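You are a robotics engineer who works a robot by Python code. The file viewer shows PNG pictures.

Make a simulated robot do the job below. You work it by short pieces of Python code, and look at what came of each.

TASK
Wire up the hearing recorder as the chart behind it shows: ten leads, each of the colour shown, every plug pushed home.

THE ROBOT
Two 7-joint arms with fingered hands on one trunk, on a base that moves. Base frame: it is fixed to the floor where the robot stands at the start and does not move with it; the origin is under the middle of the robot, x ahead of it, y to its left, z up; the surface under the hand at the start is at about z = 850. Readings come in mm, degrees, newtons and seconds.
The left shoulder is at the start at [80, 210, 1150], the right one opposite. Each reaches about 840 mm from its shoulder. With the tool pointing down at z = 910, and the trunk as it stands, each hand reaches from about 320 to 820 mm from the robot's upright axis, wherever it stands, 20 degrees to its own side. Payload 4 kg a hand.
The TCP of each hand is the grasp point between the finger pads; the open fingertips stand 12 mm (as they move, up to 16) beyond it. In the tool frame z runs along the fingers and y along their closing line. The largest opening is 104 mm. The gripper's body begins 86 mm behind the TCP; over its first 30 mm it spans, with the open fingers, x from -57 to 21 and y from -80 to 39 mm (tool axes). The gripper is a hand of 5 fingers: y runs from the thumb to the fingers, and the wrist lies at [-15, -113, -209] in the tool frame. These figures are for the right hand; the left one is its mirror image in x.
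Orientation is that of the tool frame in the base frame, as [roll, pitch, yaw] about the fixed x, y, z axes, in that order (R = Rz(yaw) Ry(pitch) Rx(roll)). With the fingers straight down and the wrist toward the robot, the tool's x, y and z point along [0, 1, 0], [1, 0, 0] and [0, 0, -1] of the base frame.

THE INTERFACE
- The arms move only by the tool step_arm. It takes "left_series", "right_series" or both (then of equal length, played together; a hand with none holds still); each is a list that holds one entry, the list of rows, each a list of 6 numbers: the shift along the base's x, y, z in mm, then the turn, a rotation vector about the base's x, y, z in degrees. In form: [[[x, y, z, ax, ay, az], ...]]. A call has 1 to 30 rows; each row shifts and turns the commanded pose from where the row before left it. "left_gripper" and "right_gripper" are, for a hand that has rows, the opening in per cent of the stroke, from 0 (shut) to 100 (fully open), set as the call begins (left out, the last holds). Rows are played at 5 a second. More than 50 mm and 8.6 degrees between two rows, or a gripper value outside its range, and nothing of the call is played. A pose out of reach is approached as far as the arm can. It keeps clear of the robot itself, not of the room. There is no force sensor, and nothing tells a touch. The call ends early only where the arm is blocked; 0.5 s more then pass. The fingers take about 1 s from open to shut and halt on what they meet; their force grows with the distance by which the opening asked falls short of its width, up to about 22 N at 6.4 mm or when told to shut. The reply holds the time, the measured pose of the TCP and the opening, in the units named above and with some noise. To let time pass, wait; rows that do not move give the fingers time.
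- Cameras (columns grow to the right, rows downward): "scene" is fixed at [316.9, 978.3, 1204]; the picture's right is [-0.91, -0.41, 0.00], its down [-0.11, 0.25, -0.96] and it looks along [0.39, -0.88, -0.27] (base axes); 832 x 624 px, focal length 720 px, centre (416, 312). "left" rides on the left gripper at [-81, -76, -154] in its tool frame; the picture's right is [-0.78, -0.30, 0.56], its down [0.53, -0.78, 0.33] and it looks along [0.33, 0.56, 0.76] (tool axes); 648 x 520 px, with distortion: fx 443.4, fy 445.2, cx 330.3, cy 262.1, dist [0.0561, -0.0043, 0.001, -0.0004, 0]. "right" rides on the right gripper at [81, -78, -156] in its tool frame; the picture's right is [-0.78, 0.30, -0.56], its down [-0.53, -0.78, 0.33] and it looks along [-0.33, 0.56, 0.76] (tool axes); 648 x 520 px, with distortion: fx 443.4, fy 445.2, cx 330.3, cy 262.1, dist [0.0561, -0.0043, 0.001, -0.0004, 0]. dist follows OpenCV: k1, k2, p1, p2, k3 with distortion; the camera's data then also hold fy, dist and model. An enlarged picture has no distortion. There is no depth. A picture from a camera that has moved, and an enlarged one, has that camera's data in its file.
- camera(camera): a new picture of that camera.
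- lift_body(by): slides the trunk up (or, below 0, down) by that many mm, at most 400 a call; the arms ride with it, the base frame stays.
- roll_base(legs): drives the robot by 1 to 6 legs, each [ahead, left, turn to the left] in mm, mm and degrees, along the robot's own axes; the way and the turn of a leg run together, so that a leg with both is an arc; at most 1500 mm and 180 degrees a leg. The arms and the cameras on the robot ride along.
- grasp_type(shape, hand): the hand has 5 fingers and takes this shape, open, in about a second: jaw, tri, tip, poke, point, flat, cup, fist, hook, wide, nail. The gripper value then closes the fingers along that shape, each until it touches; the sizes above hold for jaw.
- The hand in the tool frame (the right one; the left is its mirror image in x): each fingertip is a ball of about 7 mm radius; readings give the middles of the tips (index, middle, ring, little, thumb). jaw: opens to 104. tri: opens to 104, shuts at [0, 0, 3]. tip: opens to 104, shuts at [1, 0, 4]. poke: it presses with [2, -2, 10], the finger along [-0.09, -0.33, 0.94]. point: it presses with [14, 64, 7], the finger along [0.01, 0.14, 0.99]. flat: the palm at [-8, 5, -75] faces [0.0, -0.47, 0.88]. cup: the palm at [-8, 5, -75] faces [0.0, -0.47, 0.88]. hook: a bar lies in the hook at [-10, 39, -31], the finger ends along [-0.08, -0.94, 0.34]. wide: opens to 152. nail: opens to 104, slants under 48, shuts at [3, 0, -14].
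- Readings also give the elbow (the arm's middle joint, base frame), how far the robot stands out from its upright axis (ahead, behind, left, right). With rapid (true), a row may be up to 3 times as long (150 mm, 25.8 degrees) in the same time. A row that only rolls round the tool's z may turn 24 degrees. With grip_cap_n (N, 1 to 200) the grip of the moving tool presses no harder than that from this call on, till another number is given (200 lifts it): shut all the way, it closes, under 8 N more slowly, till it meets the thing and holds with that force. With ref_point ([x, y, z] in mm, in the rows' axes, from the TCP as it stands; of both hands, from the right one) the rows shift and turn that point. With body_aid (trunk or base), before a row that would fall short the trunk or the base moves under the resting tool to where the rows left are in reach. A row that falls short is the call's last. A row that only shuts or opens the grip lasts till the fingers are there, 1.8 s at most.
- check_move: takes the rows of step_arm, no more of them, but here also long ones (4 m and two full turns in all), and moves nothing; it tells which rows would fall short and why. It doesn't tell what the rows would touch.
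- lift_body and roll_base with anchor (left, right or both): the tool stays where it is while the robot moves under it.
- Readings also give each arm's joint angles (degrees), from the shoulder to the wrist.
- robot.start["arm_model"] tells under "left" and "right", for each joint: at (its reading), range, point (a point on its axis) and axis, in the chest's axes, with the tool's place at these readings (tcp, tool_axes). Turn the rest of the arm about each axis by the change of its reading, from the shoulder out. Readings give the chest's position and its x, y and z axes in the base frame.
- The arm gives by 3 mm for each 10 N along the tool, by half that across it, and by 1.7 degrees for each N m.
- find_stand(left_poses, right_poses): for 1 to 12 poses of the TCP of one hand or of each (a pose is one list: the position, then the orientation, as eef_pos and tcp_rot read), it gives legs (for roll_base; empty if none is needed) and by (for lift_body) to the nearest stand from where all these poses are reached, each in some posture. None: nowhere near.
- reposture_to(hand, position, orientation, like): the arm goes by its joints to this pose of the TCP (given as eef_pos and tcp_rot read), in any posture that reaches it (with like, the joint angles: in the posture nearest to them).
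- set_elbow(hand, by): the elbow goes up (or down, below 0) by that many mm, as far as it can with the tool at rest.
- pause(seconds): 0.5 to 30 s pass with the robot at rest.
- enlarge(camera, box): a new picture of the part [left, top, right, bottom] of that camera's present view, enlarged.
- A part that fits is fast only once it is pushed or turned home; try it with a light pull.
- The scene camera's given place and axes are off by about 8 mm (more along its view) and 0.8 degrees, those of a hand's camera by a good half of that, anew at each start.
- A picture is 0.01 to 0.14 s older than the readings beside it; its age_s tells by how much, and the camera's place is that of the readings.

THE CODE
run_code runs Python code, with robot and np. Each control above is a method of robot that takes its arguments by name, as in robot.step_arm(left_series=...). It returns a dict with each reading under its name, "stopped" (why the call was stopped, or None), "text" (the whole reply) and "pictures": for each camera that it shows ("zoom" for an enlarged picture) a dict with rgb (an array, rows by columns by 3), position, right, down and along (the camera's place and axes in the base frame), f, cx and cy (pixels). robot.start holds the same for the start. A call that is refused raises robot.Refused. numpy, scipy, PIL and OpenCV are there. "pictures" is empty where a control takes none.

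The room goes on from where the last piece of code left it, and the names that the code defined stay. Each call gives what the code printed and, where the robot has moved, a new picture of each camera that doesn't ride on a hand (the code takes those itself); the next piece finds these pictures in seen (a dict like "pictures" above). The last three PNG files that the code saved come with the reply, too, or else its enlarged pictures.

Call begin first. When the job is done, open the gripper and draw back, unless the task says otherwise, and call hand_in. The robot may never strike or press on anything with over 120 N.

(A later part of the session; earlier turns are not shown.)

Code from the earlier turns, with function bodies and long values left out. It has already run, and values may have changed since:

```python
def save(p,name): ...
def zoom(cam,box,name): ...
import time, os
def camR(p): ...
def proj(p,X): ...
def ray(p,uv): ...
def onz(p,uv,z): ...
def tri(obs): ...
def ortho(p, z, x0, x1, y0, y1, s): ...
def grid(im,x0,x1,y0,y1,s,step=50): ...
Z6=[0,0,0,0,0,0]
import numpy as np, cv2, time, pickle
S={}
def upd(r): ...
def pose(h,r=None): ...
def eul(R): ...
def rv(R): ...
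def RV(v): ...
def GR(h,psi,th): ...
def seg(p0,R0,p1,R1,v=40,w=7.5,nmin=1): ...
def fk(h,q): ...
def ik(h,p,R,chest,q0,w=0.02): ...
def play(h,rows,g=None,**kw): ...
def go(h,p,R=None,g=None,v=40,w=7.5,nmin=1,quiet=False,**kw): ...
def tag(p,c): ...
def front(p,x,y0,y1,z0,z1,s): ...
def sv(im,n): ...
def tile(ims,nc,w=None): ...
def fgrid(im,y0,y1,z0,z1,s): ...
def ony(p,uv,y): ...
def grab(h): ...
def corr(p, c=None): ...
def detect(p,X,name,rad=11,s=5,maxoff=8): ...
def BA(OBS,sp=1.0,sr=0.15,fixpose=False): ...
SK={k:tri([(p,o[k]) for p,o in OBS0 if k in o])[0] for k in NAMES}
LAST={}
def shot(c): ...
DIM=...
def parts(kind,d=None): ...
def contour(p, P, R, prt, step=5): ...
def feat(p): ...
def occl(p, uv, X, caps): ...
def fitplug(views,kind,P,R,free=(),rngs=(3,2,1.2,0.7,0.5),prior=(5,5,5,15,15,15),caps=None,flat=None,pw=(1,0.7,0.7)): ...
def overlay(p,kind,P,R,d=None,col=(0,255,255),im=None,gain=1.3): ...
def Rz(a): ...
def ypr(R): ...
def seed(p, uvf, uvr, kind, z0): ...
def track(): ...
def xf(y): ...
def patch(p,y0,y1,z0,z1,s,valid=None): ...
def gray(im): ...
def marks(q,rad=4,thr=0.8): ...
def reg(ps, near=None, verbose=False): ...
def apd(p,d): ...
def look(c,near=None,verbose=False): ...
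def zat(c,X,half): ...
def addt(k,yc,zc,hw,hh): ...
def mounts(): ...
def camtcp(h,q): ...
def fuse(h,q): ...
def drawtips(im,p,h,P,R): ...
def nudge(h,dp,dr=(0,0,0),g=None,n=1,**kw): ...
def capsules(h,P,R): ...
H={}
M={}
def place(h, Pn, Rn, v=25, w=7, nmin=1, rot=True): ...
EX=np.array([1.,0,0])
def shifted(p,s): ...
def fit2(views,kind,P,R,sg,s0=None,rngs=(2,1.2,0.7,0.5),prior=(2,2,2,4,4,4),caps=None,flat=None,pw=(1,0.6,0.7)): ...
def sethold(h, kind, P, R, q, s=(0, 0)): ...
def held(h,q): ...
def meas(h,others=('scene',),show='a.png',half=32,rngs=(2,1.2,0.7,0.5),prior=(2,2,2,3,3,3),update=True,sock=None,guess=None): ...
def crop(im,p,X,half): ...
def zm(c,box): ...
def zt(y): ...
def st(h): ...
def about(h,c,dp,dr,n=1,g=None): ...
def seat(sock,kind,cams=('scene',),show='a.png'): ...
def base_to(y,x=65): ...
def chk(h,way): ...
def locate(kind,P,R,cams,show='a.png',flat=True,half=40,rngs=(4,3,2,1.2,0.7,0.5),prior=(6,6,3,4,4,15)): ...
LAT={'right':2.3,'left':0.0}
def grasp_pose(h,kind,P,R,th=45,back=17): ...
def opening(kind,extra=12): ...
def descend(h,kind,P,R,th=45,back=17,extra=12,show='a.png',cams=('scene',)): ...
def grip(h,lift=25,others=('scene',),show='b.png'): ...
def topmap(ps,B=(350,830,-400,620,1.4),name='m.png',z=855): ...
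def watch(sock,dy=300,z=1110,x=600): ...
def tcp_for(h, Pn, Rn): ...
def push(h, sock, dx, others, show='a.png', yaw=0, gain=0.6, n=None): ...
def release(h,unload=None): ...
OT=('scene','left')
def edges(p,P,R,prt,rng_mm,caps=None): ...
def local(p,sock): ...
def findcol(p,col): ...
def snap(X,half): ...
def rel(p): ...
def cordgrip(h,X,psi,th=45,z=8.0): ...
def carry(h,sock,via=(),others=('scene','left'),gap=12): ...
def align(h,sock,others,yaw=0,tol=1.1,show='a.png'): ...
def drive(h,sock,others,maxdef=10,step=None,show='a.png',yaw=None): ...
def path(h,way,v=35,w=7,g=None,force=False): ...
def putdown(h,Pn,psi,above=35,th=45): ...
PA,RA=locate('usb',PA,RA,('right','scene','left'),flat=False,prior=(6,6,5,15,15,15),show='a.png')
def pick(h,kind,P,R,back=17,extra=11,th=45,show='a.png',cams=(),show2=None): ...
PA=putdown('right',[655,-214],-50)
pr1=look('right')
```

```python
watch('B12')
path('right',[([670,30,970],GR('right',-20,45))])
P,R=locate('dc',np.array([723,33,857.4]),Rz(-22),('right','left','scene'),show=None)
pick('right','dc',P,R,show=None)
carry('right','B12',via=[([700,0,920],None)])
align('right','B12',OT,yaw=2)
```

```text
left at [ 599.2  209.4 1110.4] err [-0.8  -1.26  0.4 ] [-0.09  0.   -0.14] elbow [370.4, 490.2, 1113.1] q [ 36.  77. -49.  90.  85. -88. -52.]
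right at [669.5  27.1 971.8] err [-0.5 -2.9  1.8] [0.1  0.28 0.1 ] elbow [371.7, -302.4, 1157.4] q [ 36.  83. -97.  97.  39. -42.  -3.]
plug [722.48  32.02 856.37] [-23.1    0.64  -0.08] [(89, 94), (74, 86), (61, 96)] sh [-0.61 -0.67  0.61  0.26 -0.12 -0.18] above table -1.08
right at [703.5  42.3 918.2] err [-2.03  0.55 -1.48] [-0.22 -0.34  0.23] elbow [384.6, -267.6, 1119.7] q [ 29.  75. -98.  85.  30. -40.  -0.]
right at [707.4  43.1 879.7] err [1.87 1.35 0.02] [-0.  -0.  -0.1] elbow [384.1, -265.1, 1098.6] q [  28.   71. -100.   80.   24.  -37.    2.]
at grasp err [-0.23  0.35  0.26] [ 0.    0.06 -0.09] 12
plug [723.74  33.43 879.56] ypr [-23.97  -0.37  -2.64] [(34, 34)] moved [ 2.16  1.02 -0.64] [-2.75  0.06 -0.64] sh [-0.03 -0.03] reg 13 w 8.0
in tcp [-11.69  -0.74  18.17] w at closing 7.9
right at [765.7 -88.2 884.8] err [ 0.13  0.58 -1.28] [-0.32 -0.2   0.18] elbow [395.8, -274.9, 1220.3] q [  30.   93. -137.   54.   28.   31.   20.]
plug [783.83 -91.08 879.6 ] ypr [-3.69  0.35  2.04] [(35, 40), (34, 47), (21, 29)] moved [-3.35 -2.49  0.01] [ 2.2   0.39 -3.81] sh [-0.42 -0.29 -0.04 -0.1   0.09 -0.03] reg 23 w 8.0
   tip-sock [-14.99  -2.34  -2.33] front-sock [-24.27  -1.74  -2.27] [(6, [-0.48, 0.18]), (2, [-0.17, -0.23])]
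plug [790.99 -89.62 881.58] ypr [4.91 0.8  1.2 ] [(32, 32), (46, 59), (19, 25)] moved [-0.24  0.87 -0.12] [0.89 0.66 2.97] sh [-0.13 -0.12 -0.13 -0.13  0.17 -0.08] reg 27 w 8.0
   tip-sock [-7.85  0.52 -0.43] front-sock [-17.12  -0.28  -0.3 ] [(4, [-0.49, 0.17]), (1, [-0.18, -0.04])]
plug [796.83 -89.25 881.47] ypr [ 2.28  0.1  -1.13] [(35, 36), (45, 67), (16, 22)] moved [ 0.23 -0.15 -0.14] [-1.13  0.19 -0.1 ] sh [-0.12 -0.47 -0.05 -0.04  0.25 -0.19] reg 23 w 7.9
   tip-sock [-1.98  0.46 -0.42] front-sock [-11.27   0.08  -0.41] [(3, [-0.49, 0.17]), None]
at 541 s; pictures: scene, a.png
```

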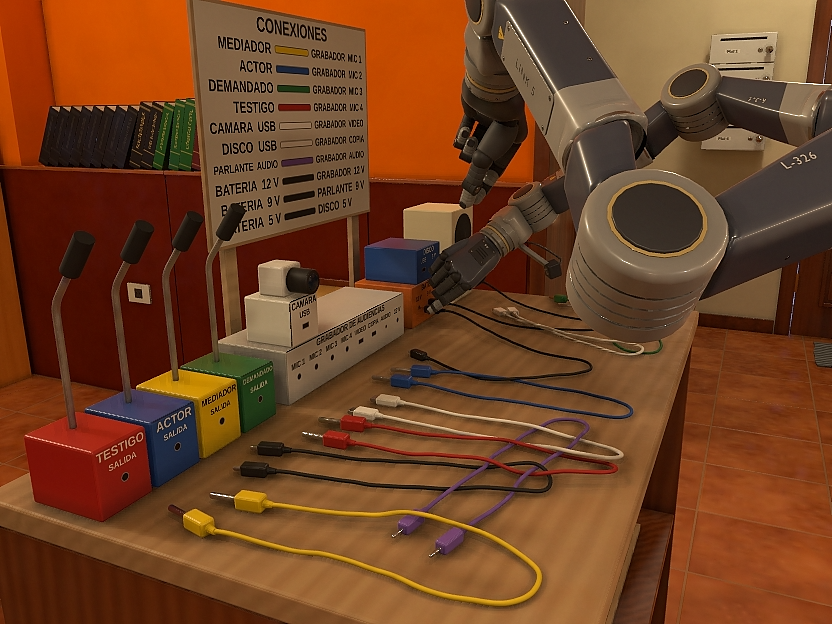

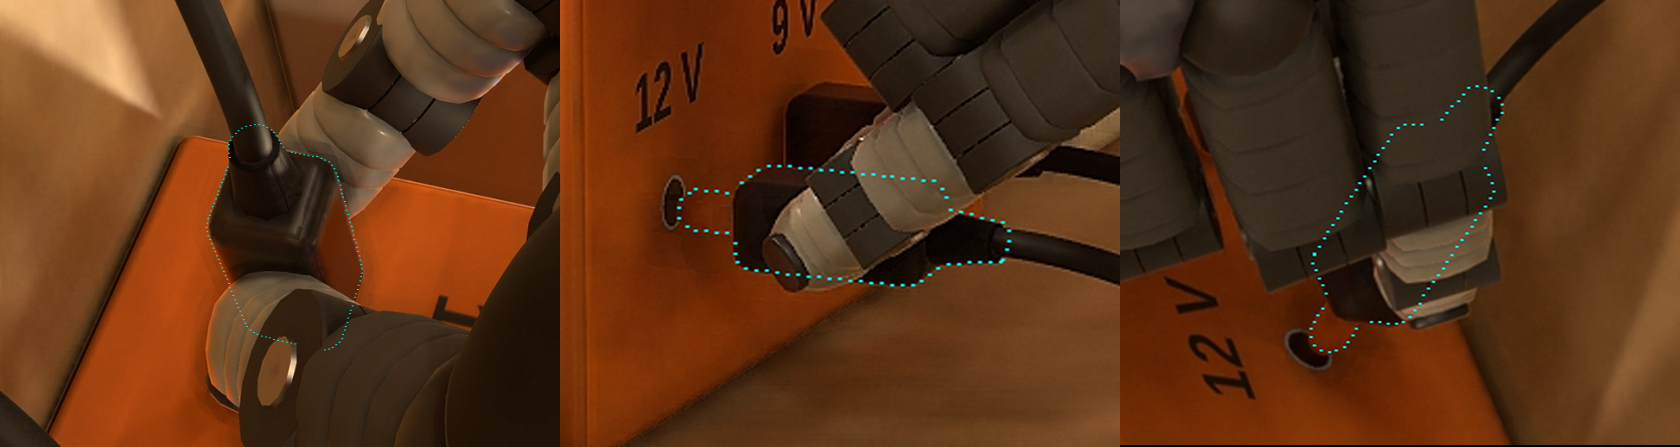

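```python
VERB=False
import builtins, io, contextlib
def quiet(f,*a,keep=('tip-sock','advanced','!!','deficit','not','STOP','CHECK'),**k):
    buf=io.StringIO()
    try:
        with contextlib.redirect_stdout(buf): return f(*a,**k)
    finally:
        out=[]
        for l in buf.getvalue().split('\n'):
            if l.startswith('plug') and 'moved' in l: out.append('ypr'+l.split('ypr')[1].split('moved')[0]+'w'+l.split(' w')[-1])
            elif 'tip-sock' in l: out[-1]+=' '+l.split('[(')[0].split('[None')[0].strip()
            elif 'advanced' in l: out[-1]+=' '+l.strip()
            elif any(x in l for x in keep): out.append(l)
        print('\n'.join(out))
def finish(h,sock,others,cams=None):
    ok=quiet(drive,h,sock,others,show='b.png')
    if not ok: raise RuntimeError('not seated')
    kind=H[h]['kind']; release(h); return seat(sock,kind,cams or others)[0]
def elbow(h,z):
    d=z-S[h+'_elbow'][2]
    if abs(d)>25: upd(robot.set_elbow(hand=h,by=float(d))); print('elbow',S[h+'_elbow'],np.round(S[h+'_joint angles']))
finish('right','B12',OT)
os.remove('b.png')
path('right',[([640,60,1060],GR('right',-20,35))]); elbow('right',1110)
topmap([look('right'),look('left')],B=(400,820,-200,300,1.6));
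```

```text
ypr [-0.53 -0.59  1.74] [(25, 28), (30, 45), (21, 23)] w 8.2 tip-sock [ 1.94 -1.2  -0.03] front-sock [-7.36 -1.11 -0.13] advanced 3.9 of 5.5, deficit 1.6
ypr [-5.05  0.4   0.68] [(30, 31), (26, 42), (21, 25)] w 7.5 tip-sock [ 3.69 -1.76 -0.25] front-sock [-5.58 -0.95 -0.18] advanced 1.8 of 5.5, deficit 5.3
ypr [-4.22  0.23  4.78] [(31, 35), (32, 50), (17, 25)] w 8.0 tip-sock [ 6.8  -1.26 -0.2 ] front-sock [-2.47 -0.58 -0.16] advanced 3.1 of 5.5, deficit 7.7
ypr [-0.19  0.84  1.94] [(35, 41), (32, 43), (14, 18)] w 8.1 tip-sock [ 9.01 -0.78 -0.17] front-sock [-0.29 -0.75 -0.03] advanced 2.2 of 3.0, deficit 8.5
ypr [-0.53  0.57  0.64] [(37, 40), (28, 32), (15, 17)] w 8.1 tip-sock [ 8.89 -0.55  0.17] front-sock [-0.41 -0.47  0.26] advanced -0.1 of 2.0, deficit 10.6
B12 front-sock [-0.94 -0.02  0.07] [ 1.14  2.91 -6.37] [(88, 104), (42, 54)] [(5, [-0.52, 0.2]), (3, [-0.11, -0.04])]
right at [ 641.8   59.4 1060.6] err [ 1.8 -0.6  0.6] [ 0.27  0.01 -0.33] elbow [392.1, -218.8, 1049.0] q [  19.   66.  -51.   96. -136.   82.  151.]
elbow [395.1, -258.7, 1108.9] [  26.   77.  -64.   96. -126.   73.  160.]
at 555 s; pictures: scene, a.png, m.png
```

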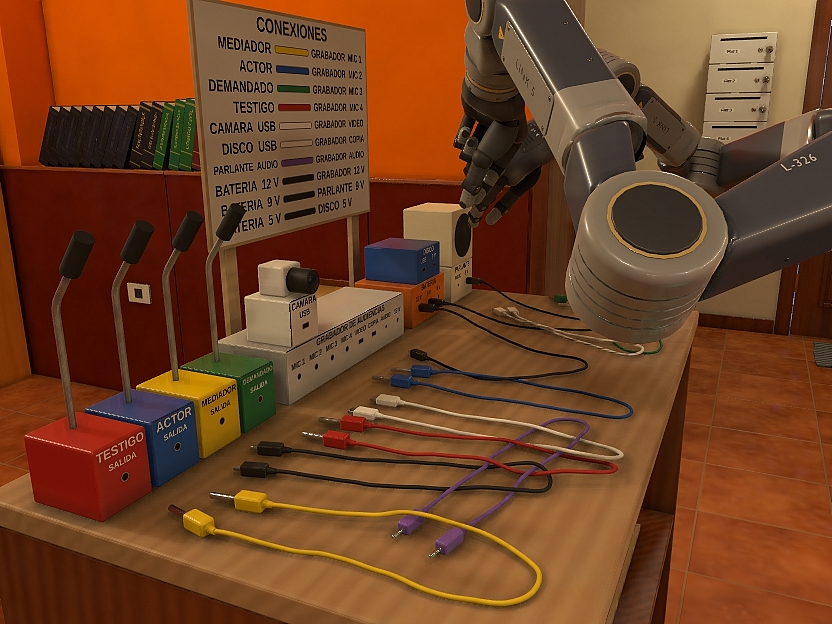

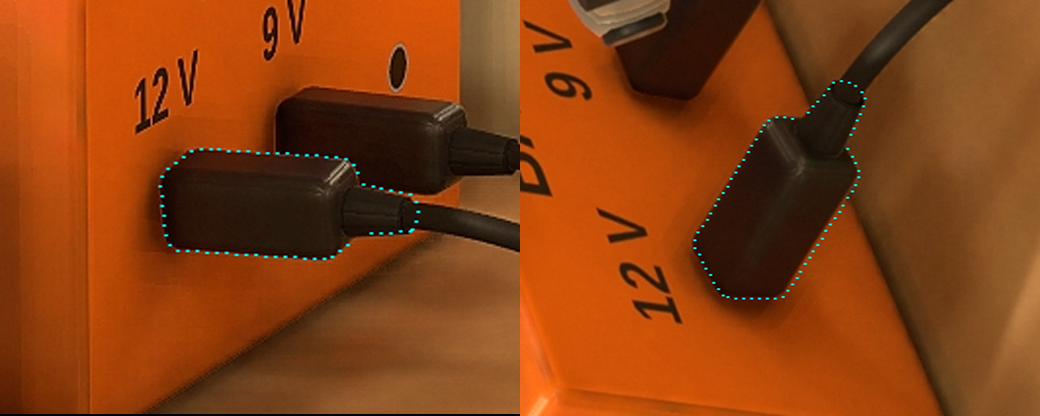

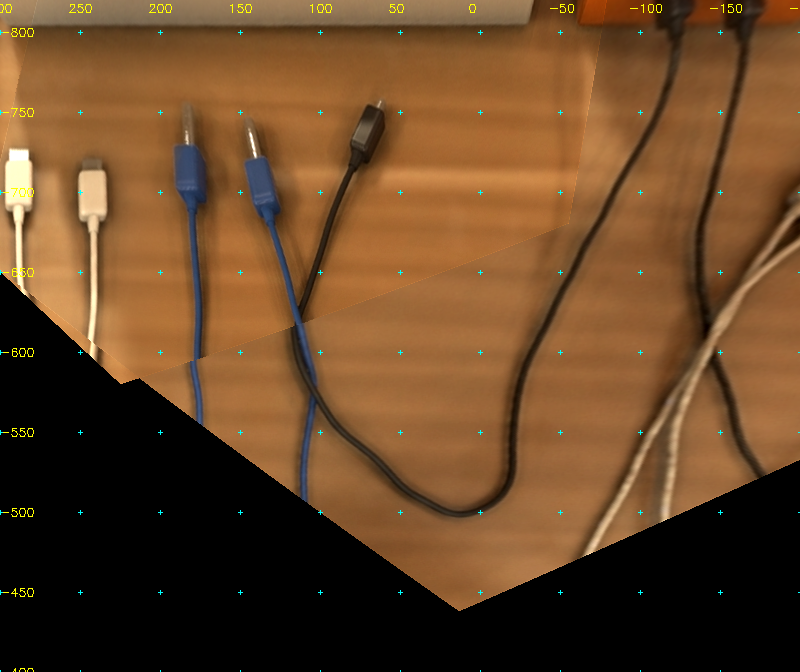

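```python
path('left',[([520,420,1180],GR('left',20,25))])
path('right',[([620,-100,1220],GR('right',-5,75))])
def fixwrist(h):
    q=np.array(S[h+'_joint angles']); P,R=pose(h)
    like=q.copy(); like[4]=q[4]+180 if q[4]<0 else q[4]-180; like[5]=-q[5]; like[6]=q[6]-180 if q[6]>0 else q[6]+180
    upd(robot.reposture_to(hand=h,position=[float(x) for x in P],orientation=[float(x) for x in eul(R)],like=[float(x) for x in like]))
    print(S[h+'_joint angles'],S[h+'_elbow'],S['stopped'])
if S['right_joint angles'][5]>0: fixwrist('right')
path('right',[([700,-110,980],GR('right',-15,42))])
watch('B12',dy=280,z=1080,x=640)
g1,i1=seat('B12','dc',('scene','left','right'),show=None); g2,i2=seat('B9','dc',('scene','left','right'),show=None)
sv(tile(i1+i2,3,480),'a.png')
```

```text
left at [ 517.4  421.3 1177.9] err [-2.6  1.3 -2.1] [ 0.22  0.19 -0.47] elbow [241.3, 582.9, 1135.3] q [  68.   83.  -38.   95.   99. -100.  -50.]
right at [ 619.5  -98.  1219.2] err [-0.5  2.  -0.8] [-0.36  0.03  0.25] elbow [267.3, -368.3, 1087.8] q [  60.   74.  -51.  113. -107.   55.  110.]
[68.9, 85.1, -62.6, 113.4, 78.7, -40.6, -65.1] [236.3, -400.0, 1150.7] None
right at [ 701.5 -109.7  980.2] err [1.5 0.3 0.2] [0.13 0.48 0.2 ] elbow [298.6, -354.6, 1099.0] q [ 53.  74. -81.  86.  77. -44. -61.]
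left at [ 643.5  189.2 1081.2] err [ 3.5  -1.46  1.2 ] [0.09 0.4  0.44] elbow [384.3, 479.3, 1117.3] q [ 32.  79. -56.  81.  85. -80. -56.]
B12 front-sock [-0.79 -0.08  0.1 ] [ 2.02  2.27 -6.19] [(89, 101), (46, 56), (64, 66)] [(5, [-0.52, 0.21]), (4, [-0.11, -0.07]), (1, [-0.06, 0.03])]
B9 front-sock [-0.19 -0.54  0.06] [-1.59  0.49  1.17] [(61, 86), (62, 74), (46, 52)] [(7, [-0.48, 0.18]), (7, [-0.1, -0.08]), (1, [-0.07, 0.01])]
at 568 s; pictures: scene, a.png
```

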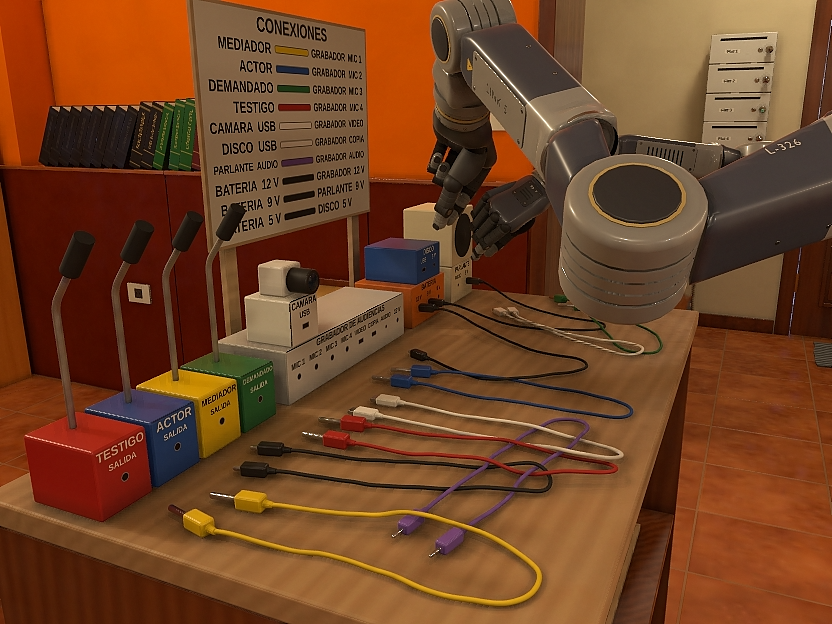

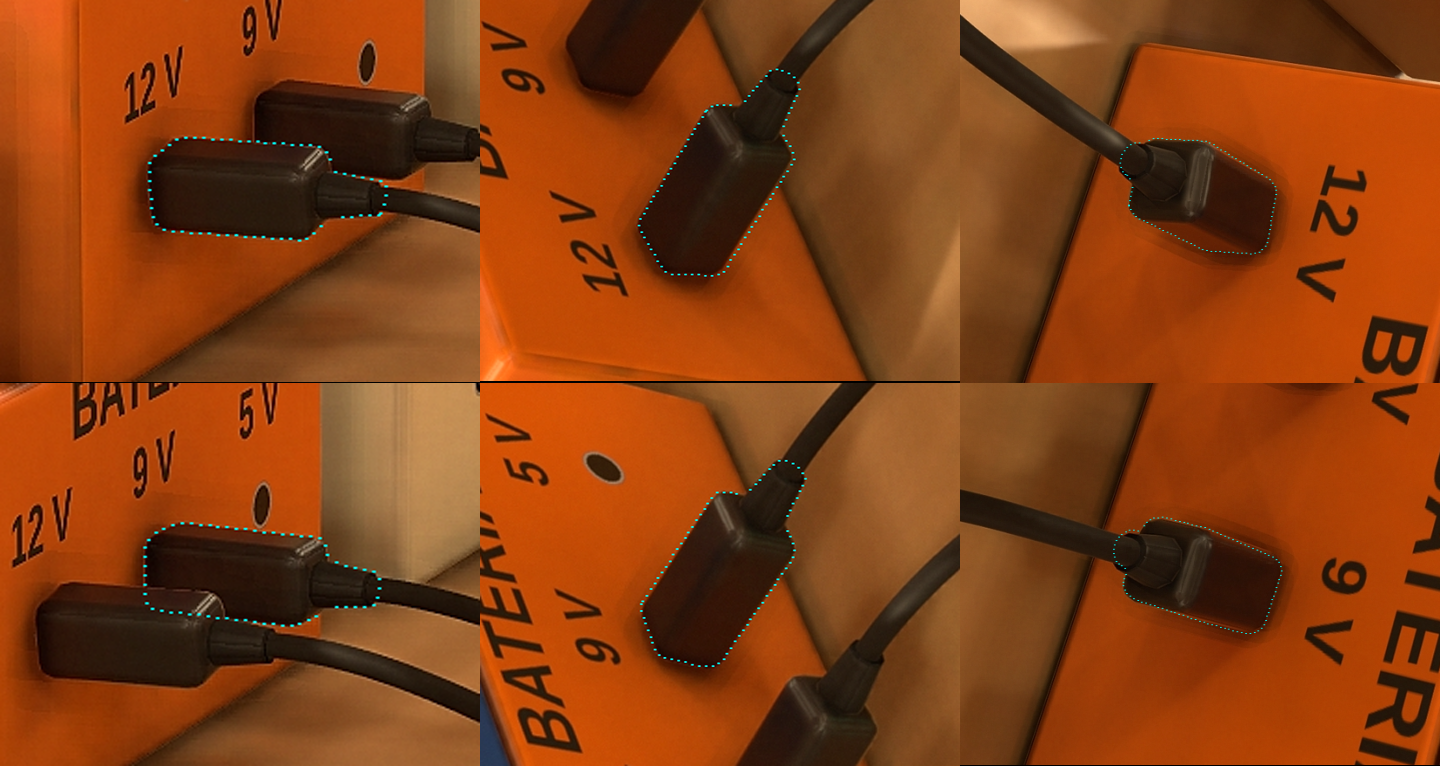

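```python
def release(h,unload=None):
    kind=H[h]['kind']; u=min(4.5,0.5*M.get('def',0)) if unload is None else unload
    nudge(h,[-u,0,0],n=2); M['def']=0
    play(h,[Z6]*4,g=opening(kind,9))
    nudge(h,[-4,0,0]); nudge(h,[-10,0,20],n=2); nudge(h,[-35,0,40],n=2)
def repress(h,sock,kind,others,P=None,R=None):
    P=SK[sock]-EX*0.6 if P is None else P; R=np.eye(3) if R is None else R
    T,G=grasp_pose(h,kind,P,R,back=18)
    path(h,[(T+[-40,0,60],G),(T+[-8,0,30],G)],v=25,g=opening(kind,10))
    descend(h,kind,P,R,back=18,extra=10,show=None)
    play(h,[Z6]*5,g=0); quiet(meas,h,others,sock=sock,show=None,prior=(2,2,2,5,5,5)); M['def']=0
    return finish(h,sock,others,cams=tuple(others)+(h,))
repress('right','B12','dc',OT); os.remove('b.png')
```

```text
right at [779.3 -87.1 914.3] err [ 0.2  -0.06  0.02] [ 0.14  0.1  -0.46] elbow [352.9, -290.0, 1063.2] q [  36.   67.  -72.   54.   98.  -46. -107.]
right at [787.8 -85.1 903.8] err [ 0.7   1.94 -0.48] [-0.14 -0.    0.36] elbow [355.2, -285.1, 1061.8] q [  34.   66.  -71.   50.  101.  -46. -111.]
at grasp err [-0.01 -0.64 -0.16] [-0.12  0.09 -0.15] 18
ypr [ 2.66  1.05 -3.21] [(26, 29), (33, 36), (7, 12)] w 5.9 tip-sock [8.29 0.03 0.12] front-sock [-1.   -0.41  0.29]
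ypr [-0.27 -0.27 -1.47] [(29, 30), (21, 34), (9, 15)] w 6.0 tip-sock [ 8.85 -0.59  0.45] front-sock [-0.45 -0.55  0.4 ] advanced 0.6 of 5.5, deficit 4.9
ypr [ 0.39  0.3  -1.89] [(31, 32), (27, 37), (11, 11)] w 6.0 tip-sock [ 8.64 -0.16  0.17] front-sock [-0.66 -0.23  0.21] advanced -0.2 of 2.0, deficit 7.2
B12 front-sock [-0.31 -0.32  0.2 ] [-0.87  0.51 -3.75] [(92, 103), (44, 62), (50, 53)] [(5, [-0.52, 0.22]), (3, [-0.14, -0.03]), (1, [-0.03, 0.02])]
at 579 s; pictures: scene, a.png
```

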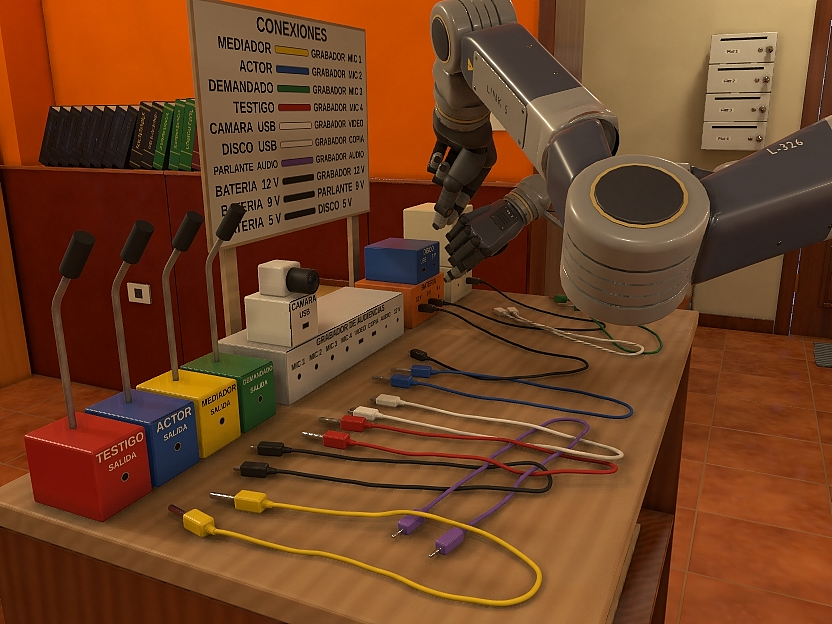

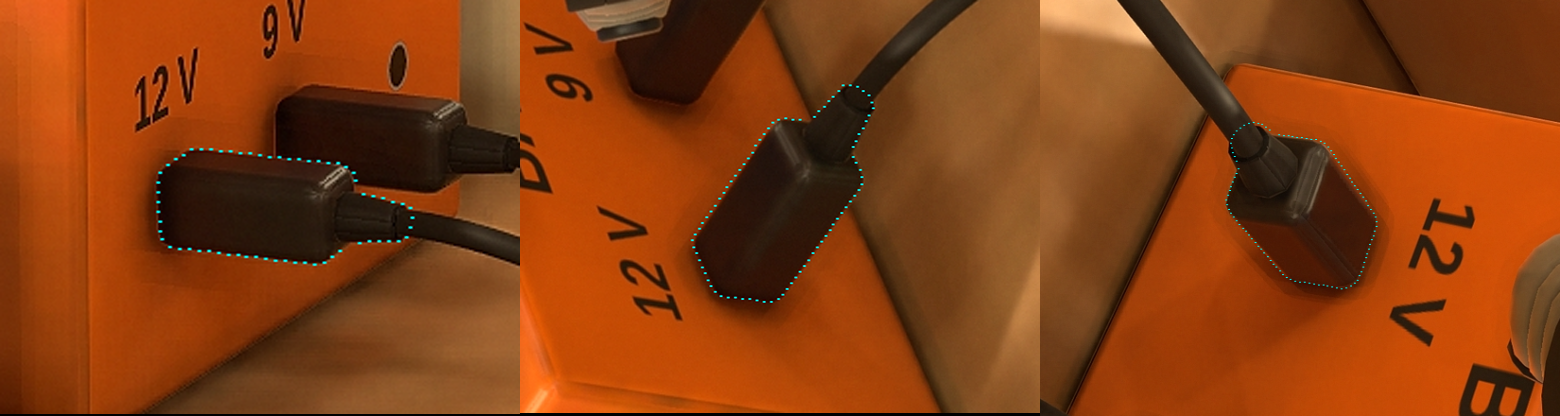

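```python
watch('G12',dy=330)
path('right',[([670,130,970],GR('right',5,45))])
P,R=locate('jack',np.array([719,139,858.3]),Rz(10),('right','left','scene'),show='b.png')
pick('right','jack',P,R,show=None)
path('right',[([690,100,915],GR('right',0,45)),([690,45,915],GR('right',-15,45))],v=20)
PBl=putdown('right',[705,22],-22)
path('right',[([690,70,970],GR('right',-15,45))])
P,R=locate('dc',np.array([748,64,857.4]),Rz(-22),('right','left','scene'),show='a.png')
topmap([LAST['right'],LAST['left']],B=(400,820,-200,300,1.4));
```

```text
left at [ 598.4  326.  1112. ] err [-1.6   2.01  2.  ] [-0.18  0.   -0.08] elbow [314.9, 539.9, 1108.4] q [ 51.  77. -48.  85.  95. -92. -67.]
right at [670.2 129.3 969.4] err [ 0.2 -0.7 -0.6] [-0.13 -0.11  0.16] elbow [392.5, -256.0, 1103.1] q [ 26.  74. -84.  84.  66. -38. -51.]
plug [714.51 138.34 857.89] [12.28  0.21 -2.43] [(92, 102), (169, 174), (83, 129)] sh [-0.34  0.16  0.3   0.19 -0.75  0.15] above table -0.31
right at [696.1 134.4 918.7] err [ 1.04 -2.06 -1.65] [0.21 0.04 0.03] elbow [391.4, -237.9, 1076.5] q [ 23.  68. -83.  71.  85. -35. -81.]
right at [695.3 137.7 880.1] err [ 0.24  1.24 -0.25] [-0.32 -0.17  0.06] elbow [387.1, -230.8, 1063.6] q [ 22.  65. -85.  68.  85. -31. -84.]
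at grasp err [-1.13  0.78  0.12] [ 0.08  0.16 -0.04] 6
plug [713.46 137.93 883.79] ypr [14.37  0.15 -3.04] [(41, 41)] moved [-1.72  0.05  0.21] [-0.48 -0.27  2.06] sh [-0.01 -0.03] reg 5 w 8.1
in tcp [-11.57  -2.91  14.94] w at closing 8.1
right at [690.4  46.1 914. ] err [ 0.4  1.1 -1. ] [-0.08  0.23 -0.44] elbow [353.4, -272.5, 1045.9] q [ 33.  62. -84.  87.  37. -43. -29.]
plug [708.07  39.39 911.69] ypr [-13.13  -0.27  -3.21] [(36, 37)] moved [0.07 0.07 0.03] [-0.13 -0.36  0.22] sh [-0.02 -0.02] reg 19 w 8.1
right at [688.5  33.9 870.4] err [-0.58  1.33  0.72] [ 0.09 -0.15  0.47] elbow [334.2, -255.9, 1006.6] q [ 32.  53. -84.  85.  20. -44. -18.]
right at [690.6  69.8 967.4] err [ 0.6 -0.2 -2.6] [ 0.13 -0.34 -0.09] elbow [376.6, -261.6, 1065.7] q [ 28.  67. -79.  89.  39. -50. -27.]
plug [756.09  67.93 856.16] [-16.14   0.78   1.75] [(73, 83), (41, 70), (72, 103)] sh [-0.3  -0.66  0.62  0.09  0.    0.01] above table -1.23
at 597 s; pictures: scene, b.png, a.png, m.png
```

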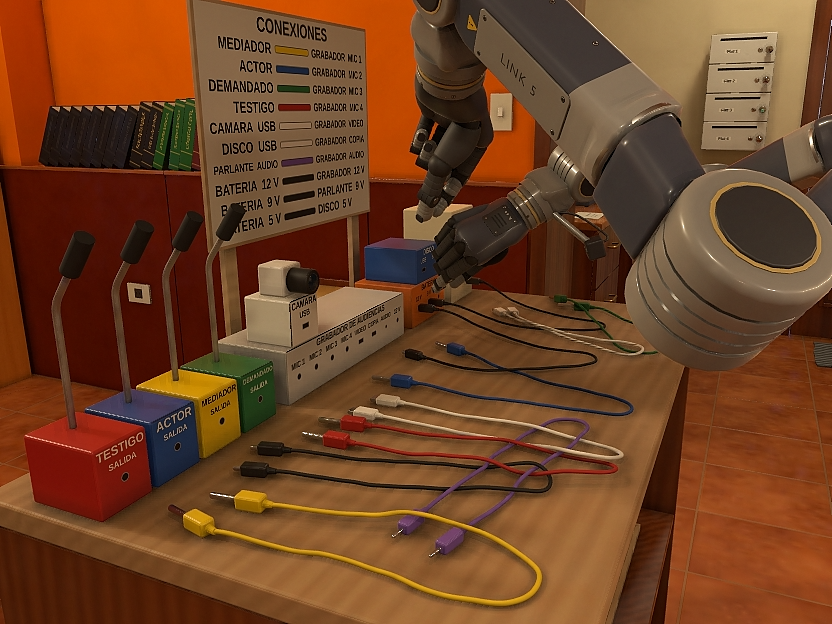

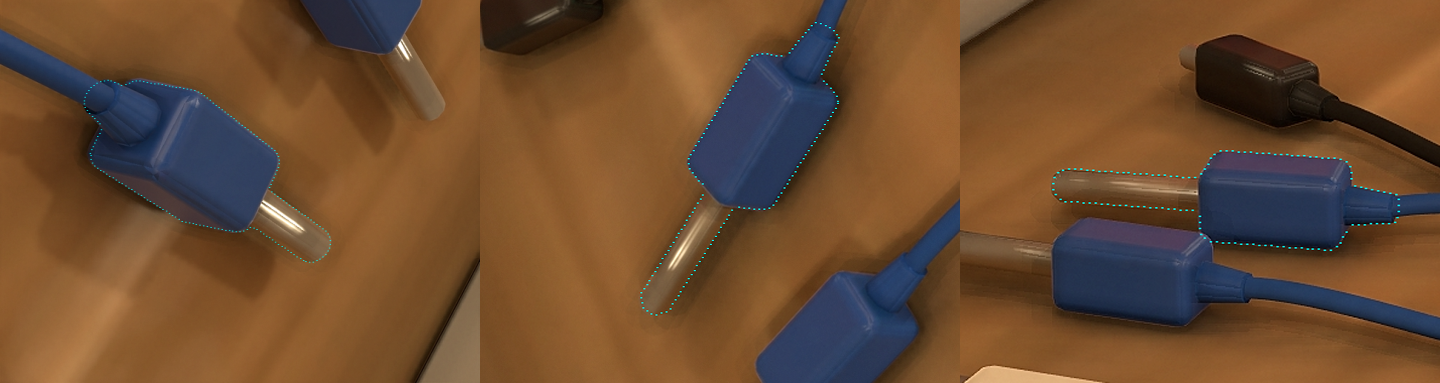

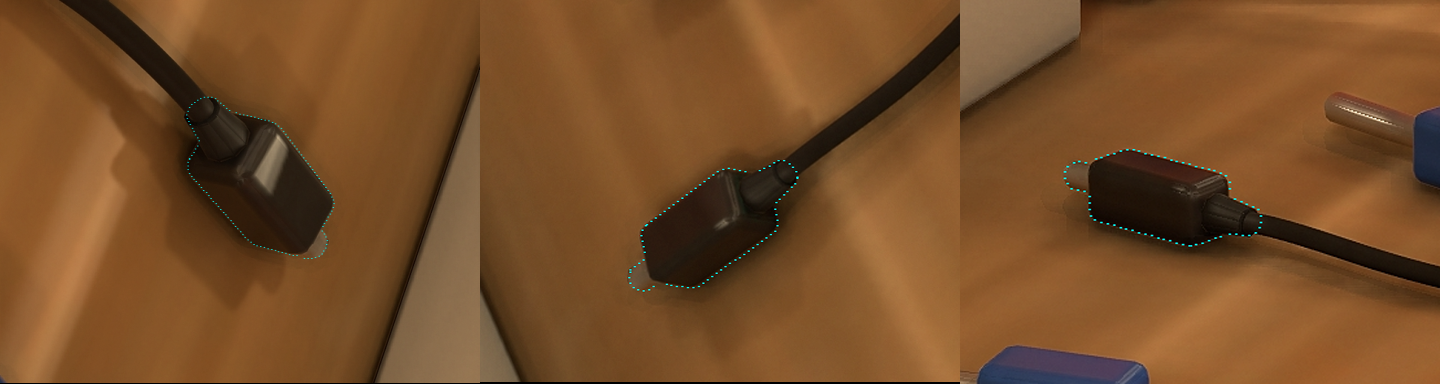

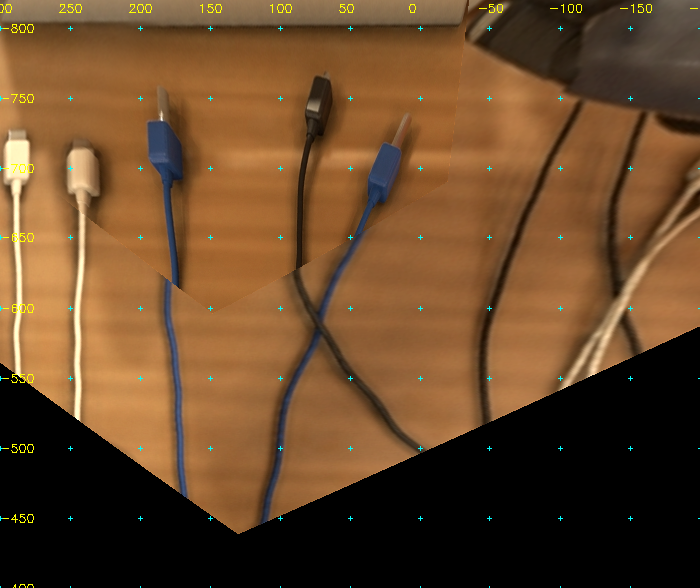

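```python
pick('right','dc',P,R,show=None)
carry('right','G12',via=[([700,50,1020],None),([650,-30,1000],None),([640,-25,930],None)])
quiet(align,'right','G12',OT,yaw=2,show='m.png')
e=M['tip']-SK['G12']; assert np.linalg.norm(e[1:])<1.4
finish('right','G12',OT,cams=OT+('right',)); os.remove('b.png')
```

```text
right at [738.5  76.1 918.6] err [ 0.41  0.57 -1.03] [-0.18  0.15  0.52] elbow [385.1, -231.6, 1060.9] q [ 22.  65. -79.  73.  41. -40. -32.]
right at [738.2  74.7 880.2] err [ 0.11 -0.83  0.57] [ 0.11 -0.14  0.08] elbow [379.5, -228.5, 1040.5] q [ 22.  61. -81.  70.  36. -35. -30.]
at grasp err [0.4  0.79 1.44] [ 0.16 -0.01 -0.2 ] 10
plug [758.71  67.44 879.93] ypr [-14.04  -0.01  -7.62] [(30, 30)] moved [2.33 1.1  0.05] [-9.22  1.58  2.32] sh [-0.01  0.02] reg 11 w 4.9
in tcp [-11.44  -1.57  18.11] w at closing 4.9
right at [766.1  -4.5 888.9] err [ 0.34 -0.29  2.49] [-0.13  0.3  -0.17] elbow [352.5, -264.1, 1033.7] q [ 32.  60. -73.  59.  95. -35. -98.]
ypr [-6.44  2.39  7.93] [(37, 40), (58, 59), (32, 41)] w 4.8 tip-sock [-15.54  -2.89  -0.69] front-sock [-24.78  -1.85  -0.3 ]
ypr [ 4.32 -0.08 -2.05] [(37, 37), (45, 58), (20, 27)] w 4.8 tip-sock [-6.98  0.38  0.27] front-sock [-16.25  -0.32   0.26]
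ypr [ 2.77 -0.06 -0.26] [(34, 39), (41, 56), (33, 37)] w 4.7 tip-sock [-3.    0.21  0.44] front-sock [-12.29  -0.24   0.43]
ypr [ 1.62 -1.49 -0.05] [(33, 36), (35, 51), (30, 33)] w 4.7 tip-sock [ 0.55 -0.06  0.33] front-sock [-8.74 -0.33  0.09] advanced 3.5 of 5.5, deficit 2.0
ypr [ 0.16 -1.82  0.5 ] [(36, 39), (27, 41), (27, 31)] w 4.6 tip-sock [2.83 0.37 0.43] front-sock [-6.47  0.35  0.13] advanced 2.3 of 5.5, deficit 5.2
ypr [-0.22  0.29  2.1 ] [(38, 41), (29, 42), (21, 29)] w 5.0 tip-sock [8.05 0.43 0.38] front-sock [-1.25  0.47  0.43] advanced 5.2 of 5.5, deficit 5.5
ypr [-0.34  0.53  0.88] [(34, 37), (32, 44), (17, 27)] w 5.0 tip-sock [8.49 0.15 0.36] front-sock [-0.81  0.2   0.44] advanced 0.4 of 2.7, deficit 7.8
ypr [-0.68  0.3  -0.24] [(24, 31), (29, 33), (12, 21)] w 5.3 tip-sock [ 8.68 -0.24  0.28] front-sock [-0.62 -0.13  0.32] advanced 0.2 of 2.3, deficit 9.9
G12 front-sock [-0.45 -0.24  0.25] [-0.03  0.18  1.91] [(77, 98), (54, 78), (63, 78)] [(4, [-0.55, 0.26]), (3, [-0.1, 0.05]), (3, [-0.06, -0.04])]
at 619 s; pictures: scene, m.png, a.png
```

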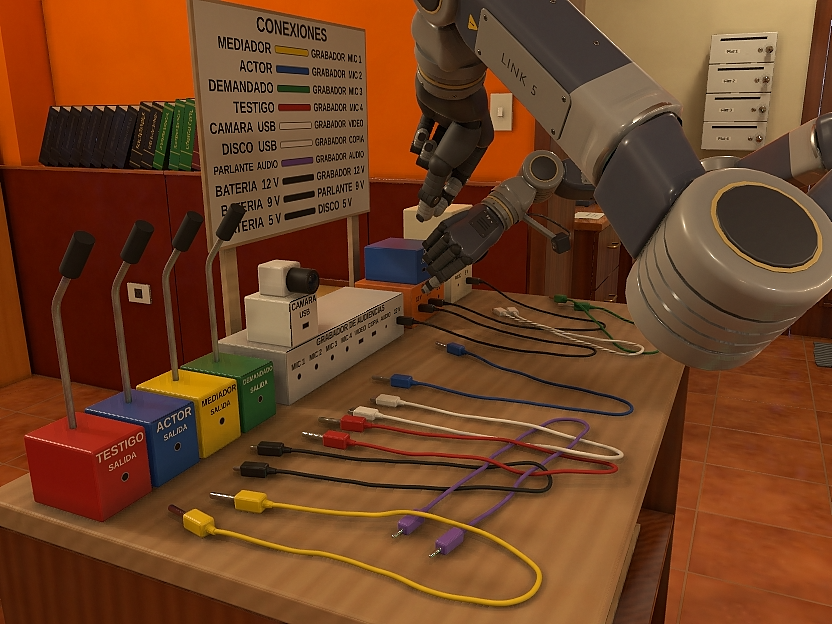

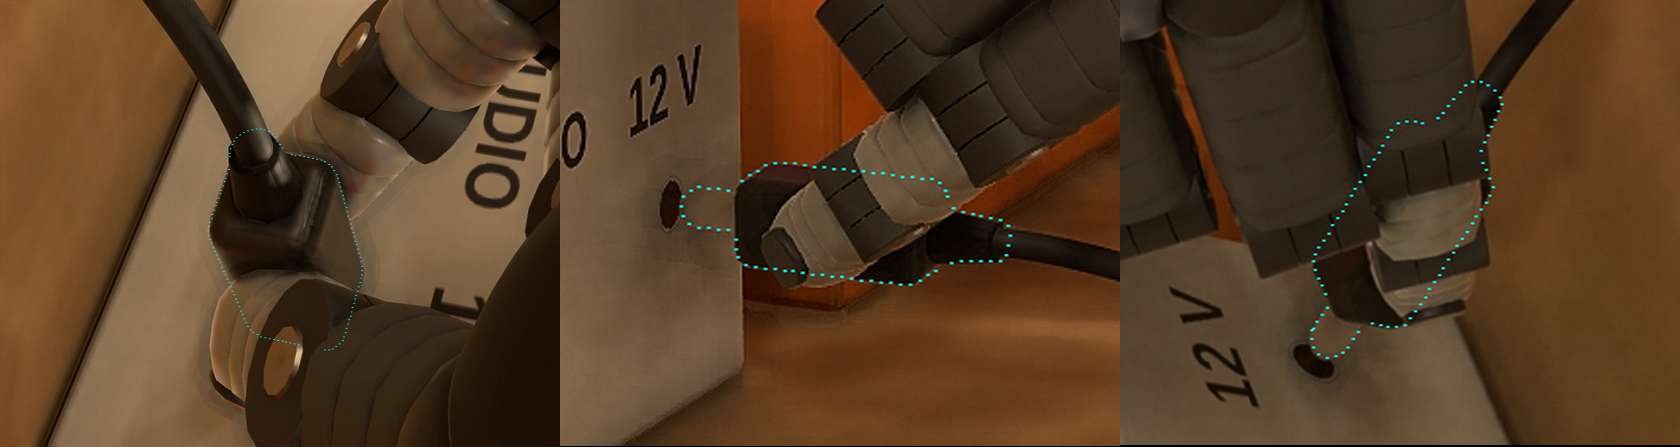

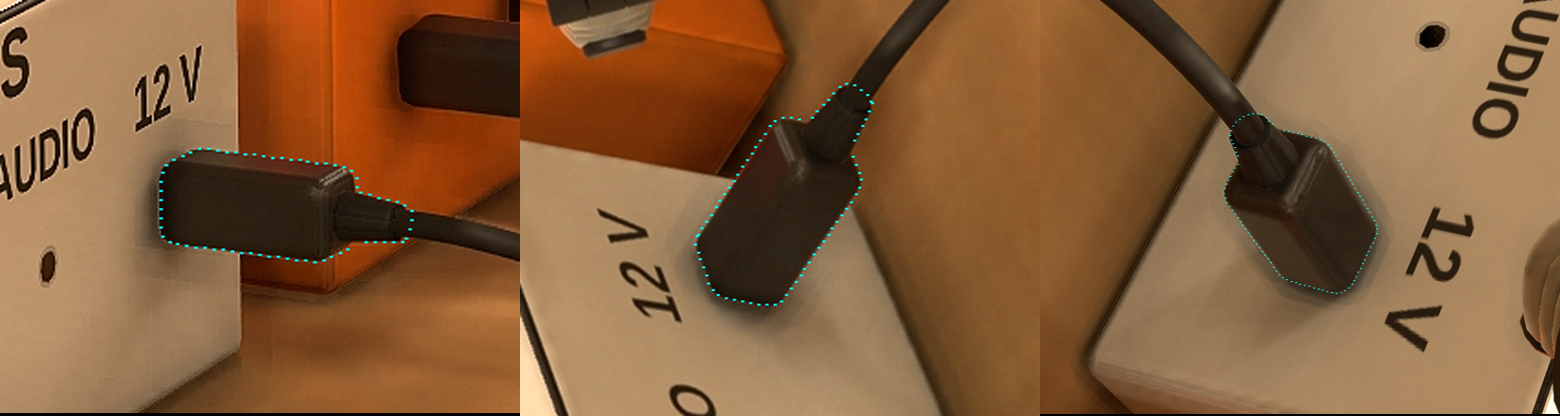

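```python
import inspect
print(DIM)
print({k:np.round(v,1) for k,v in SK.items()})
print(LAT)
ps=[look(c) for c in ('scene','left','right')]
for c,p in zip(('scene','left','right'),ps): sv(p['rgb'],c+'.png')
```

```text
{'jack': {'L': 27.5, 'W': 14.5, 'H': 14.5, 'r': 2.5, 'PL': 29.5, 'pw': 3.15, 'ph': 3.15, 'RL': 9.6, 'r1': 3.9, 'r2': 2.65}, 'dc': {'L': 27.5, 'W': 12.7, 'H': 12.7, 'r': 2.5, 'PL': 9.3, 'pw': 2.75, 'ph': 2.75, 'RL': 9.6, 'r1': 3.9, 'r2': 2.65}, 'mini': {'L': 27.5, 'W': 12, 'H': 12, 'r': 2.5, 'PL': 15, 'pw': 1.75, 'ph': 1.75, 'RL': 9.6, 'r1': 3.9, 'r2': 2.65}, 'usb': {'L': 27.3, 'W': 17.2, 'H': 10.2, 'r': 2.8, 'PL': 9.6, 'pw': 6, 'ph': 2.25, 'RL': 9.6, 'r1': 3.9, 'r2': 2.65}}
{'TES': array([807.2, 560.2, 880.9]), 'ACT': array([807.3, 492.2, 881. ]), 'MED': array([807.4, 424.2, 881.1]), 'DEM': array([807.5, 356.1, 881.3]), 'MIC1': array([807.8, 275. , 881.3]), 'MIC2': array([807.8, 234.8, 881.3]), 'MIC3': array([807.9, 194.7, 881.4]), 'MIC4': array([807.9, 154.6, 881.4]), 'VIDEO': array([808.1, 114.4, 881.4]), 'COPIA': array([808.1,  74.3, 881.5]), 'AUDIO': array([808. ,  34.2, 881.7]), 'G12': array([808.1,  -6. , 881.7]), 'B12': array([808.1, -89.3, 881.9]), 'B9': array([ 808.1, -131.5,  882. ]), 'B5': array([ 808.2, -173.7,  882. ]), 'PAUD': array([ 808.2, -270. ,  882.2]), 'P9': array([ 808.3, -314.2,  882.3]), 'CAM': array([807.9, 255. , 943.4]), 'DUSB': array([ 808.6, -109.7,  943.9]), 'D5': array([ 808.3, -153.5,  944.3])}
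{'right': 2.3, 'left': 0.0}
at 619 s; pictures: scene.png, left.png, right.png
```

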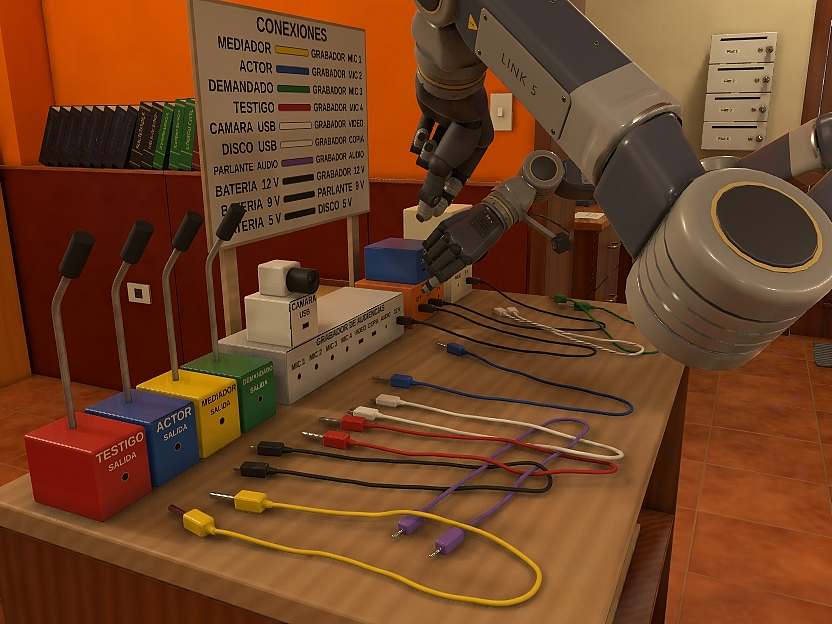

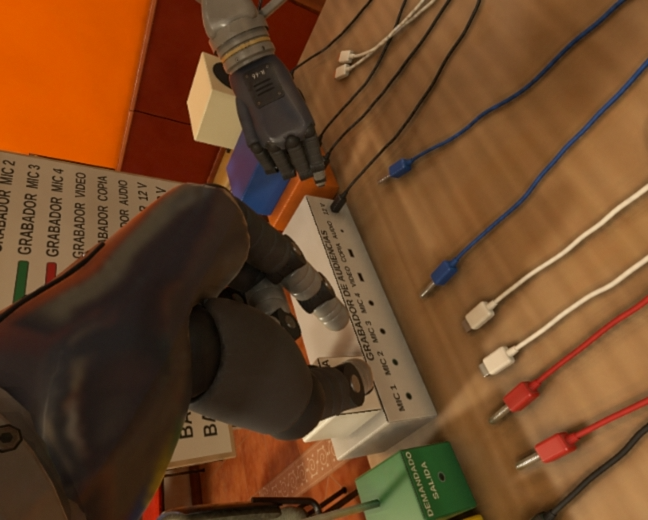

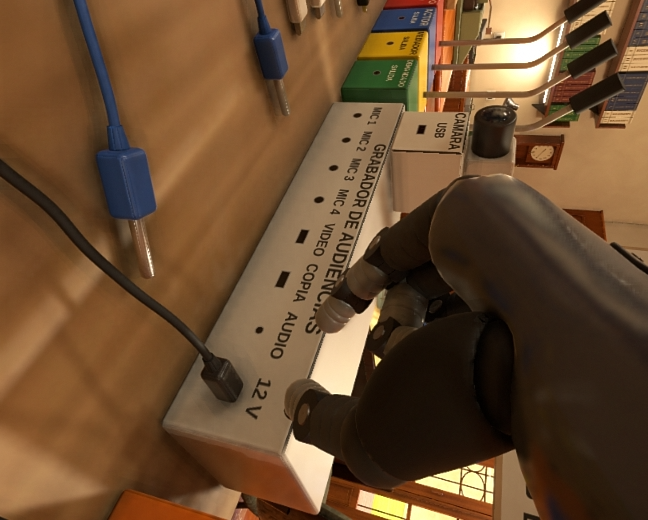

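```python
path('right',[(np.array([680,-20,1010.]),GR('right',0,45))])
base_to(-20,60)
print(S['robot x, y, heading'],S['right_eef_pos'],S['right_elbow'])
path('right',[(np.array([660,-190,975.]),GR('right',-45,45))])
print(S['right_elbow'],S['right_joint angles'])
watch('B12')
ps=[look(c) for c in ('scene','left','right')]
topmap(ps[1:],B=(350,830,-400,200,1.6))
z=zat('right',np.array([700,-228,856.]),70)
sv(z['rgb'],'a.png'); sv(ps[2]['rgb'],'b.png')
```

```text
right at [ 680.3  -22.2 1012.1] err [ 0.3 -2.2  2.1] [ 0.14  0.2  -0.06] elbow [325.2, -336.7, 1109.5] q [ 47.  76. -79.  90.  84. -46. -69.]
base [58.9, -13.2, -0.2] None
[58.9, -13.2, -0.2] [670.7, -136.1, 1012.8] [321.2, -449.9, 1113.8]
right at [ 660.9 -188.4  975.8] err [0.9 1.6 0.8] [-0.12 -0.02 -0.07] elbow [329.1, -425.8, 1072.2] q [ 42.  68. -83. 101.  23. -68.  -0.]
[329.1, -425.8, 1072.2] [41.6, 67.5, -82.7, 100.6, 22.8, -67.9, -0.2]
left at [ 601.6  210.7 1109.6] err [ 1.6   0.04 -0.4 ] [-0.18 -0.2   0.12] elbow [313.9, 425.8, 1116.2] q [ 50.  78. -48.  83.  95. -92. -68.]
at 624 s; pictures: scene, m.png, a.png, b.png
```

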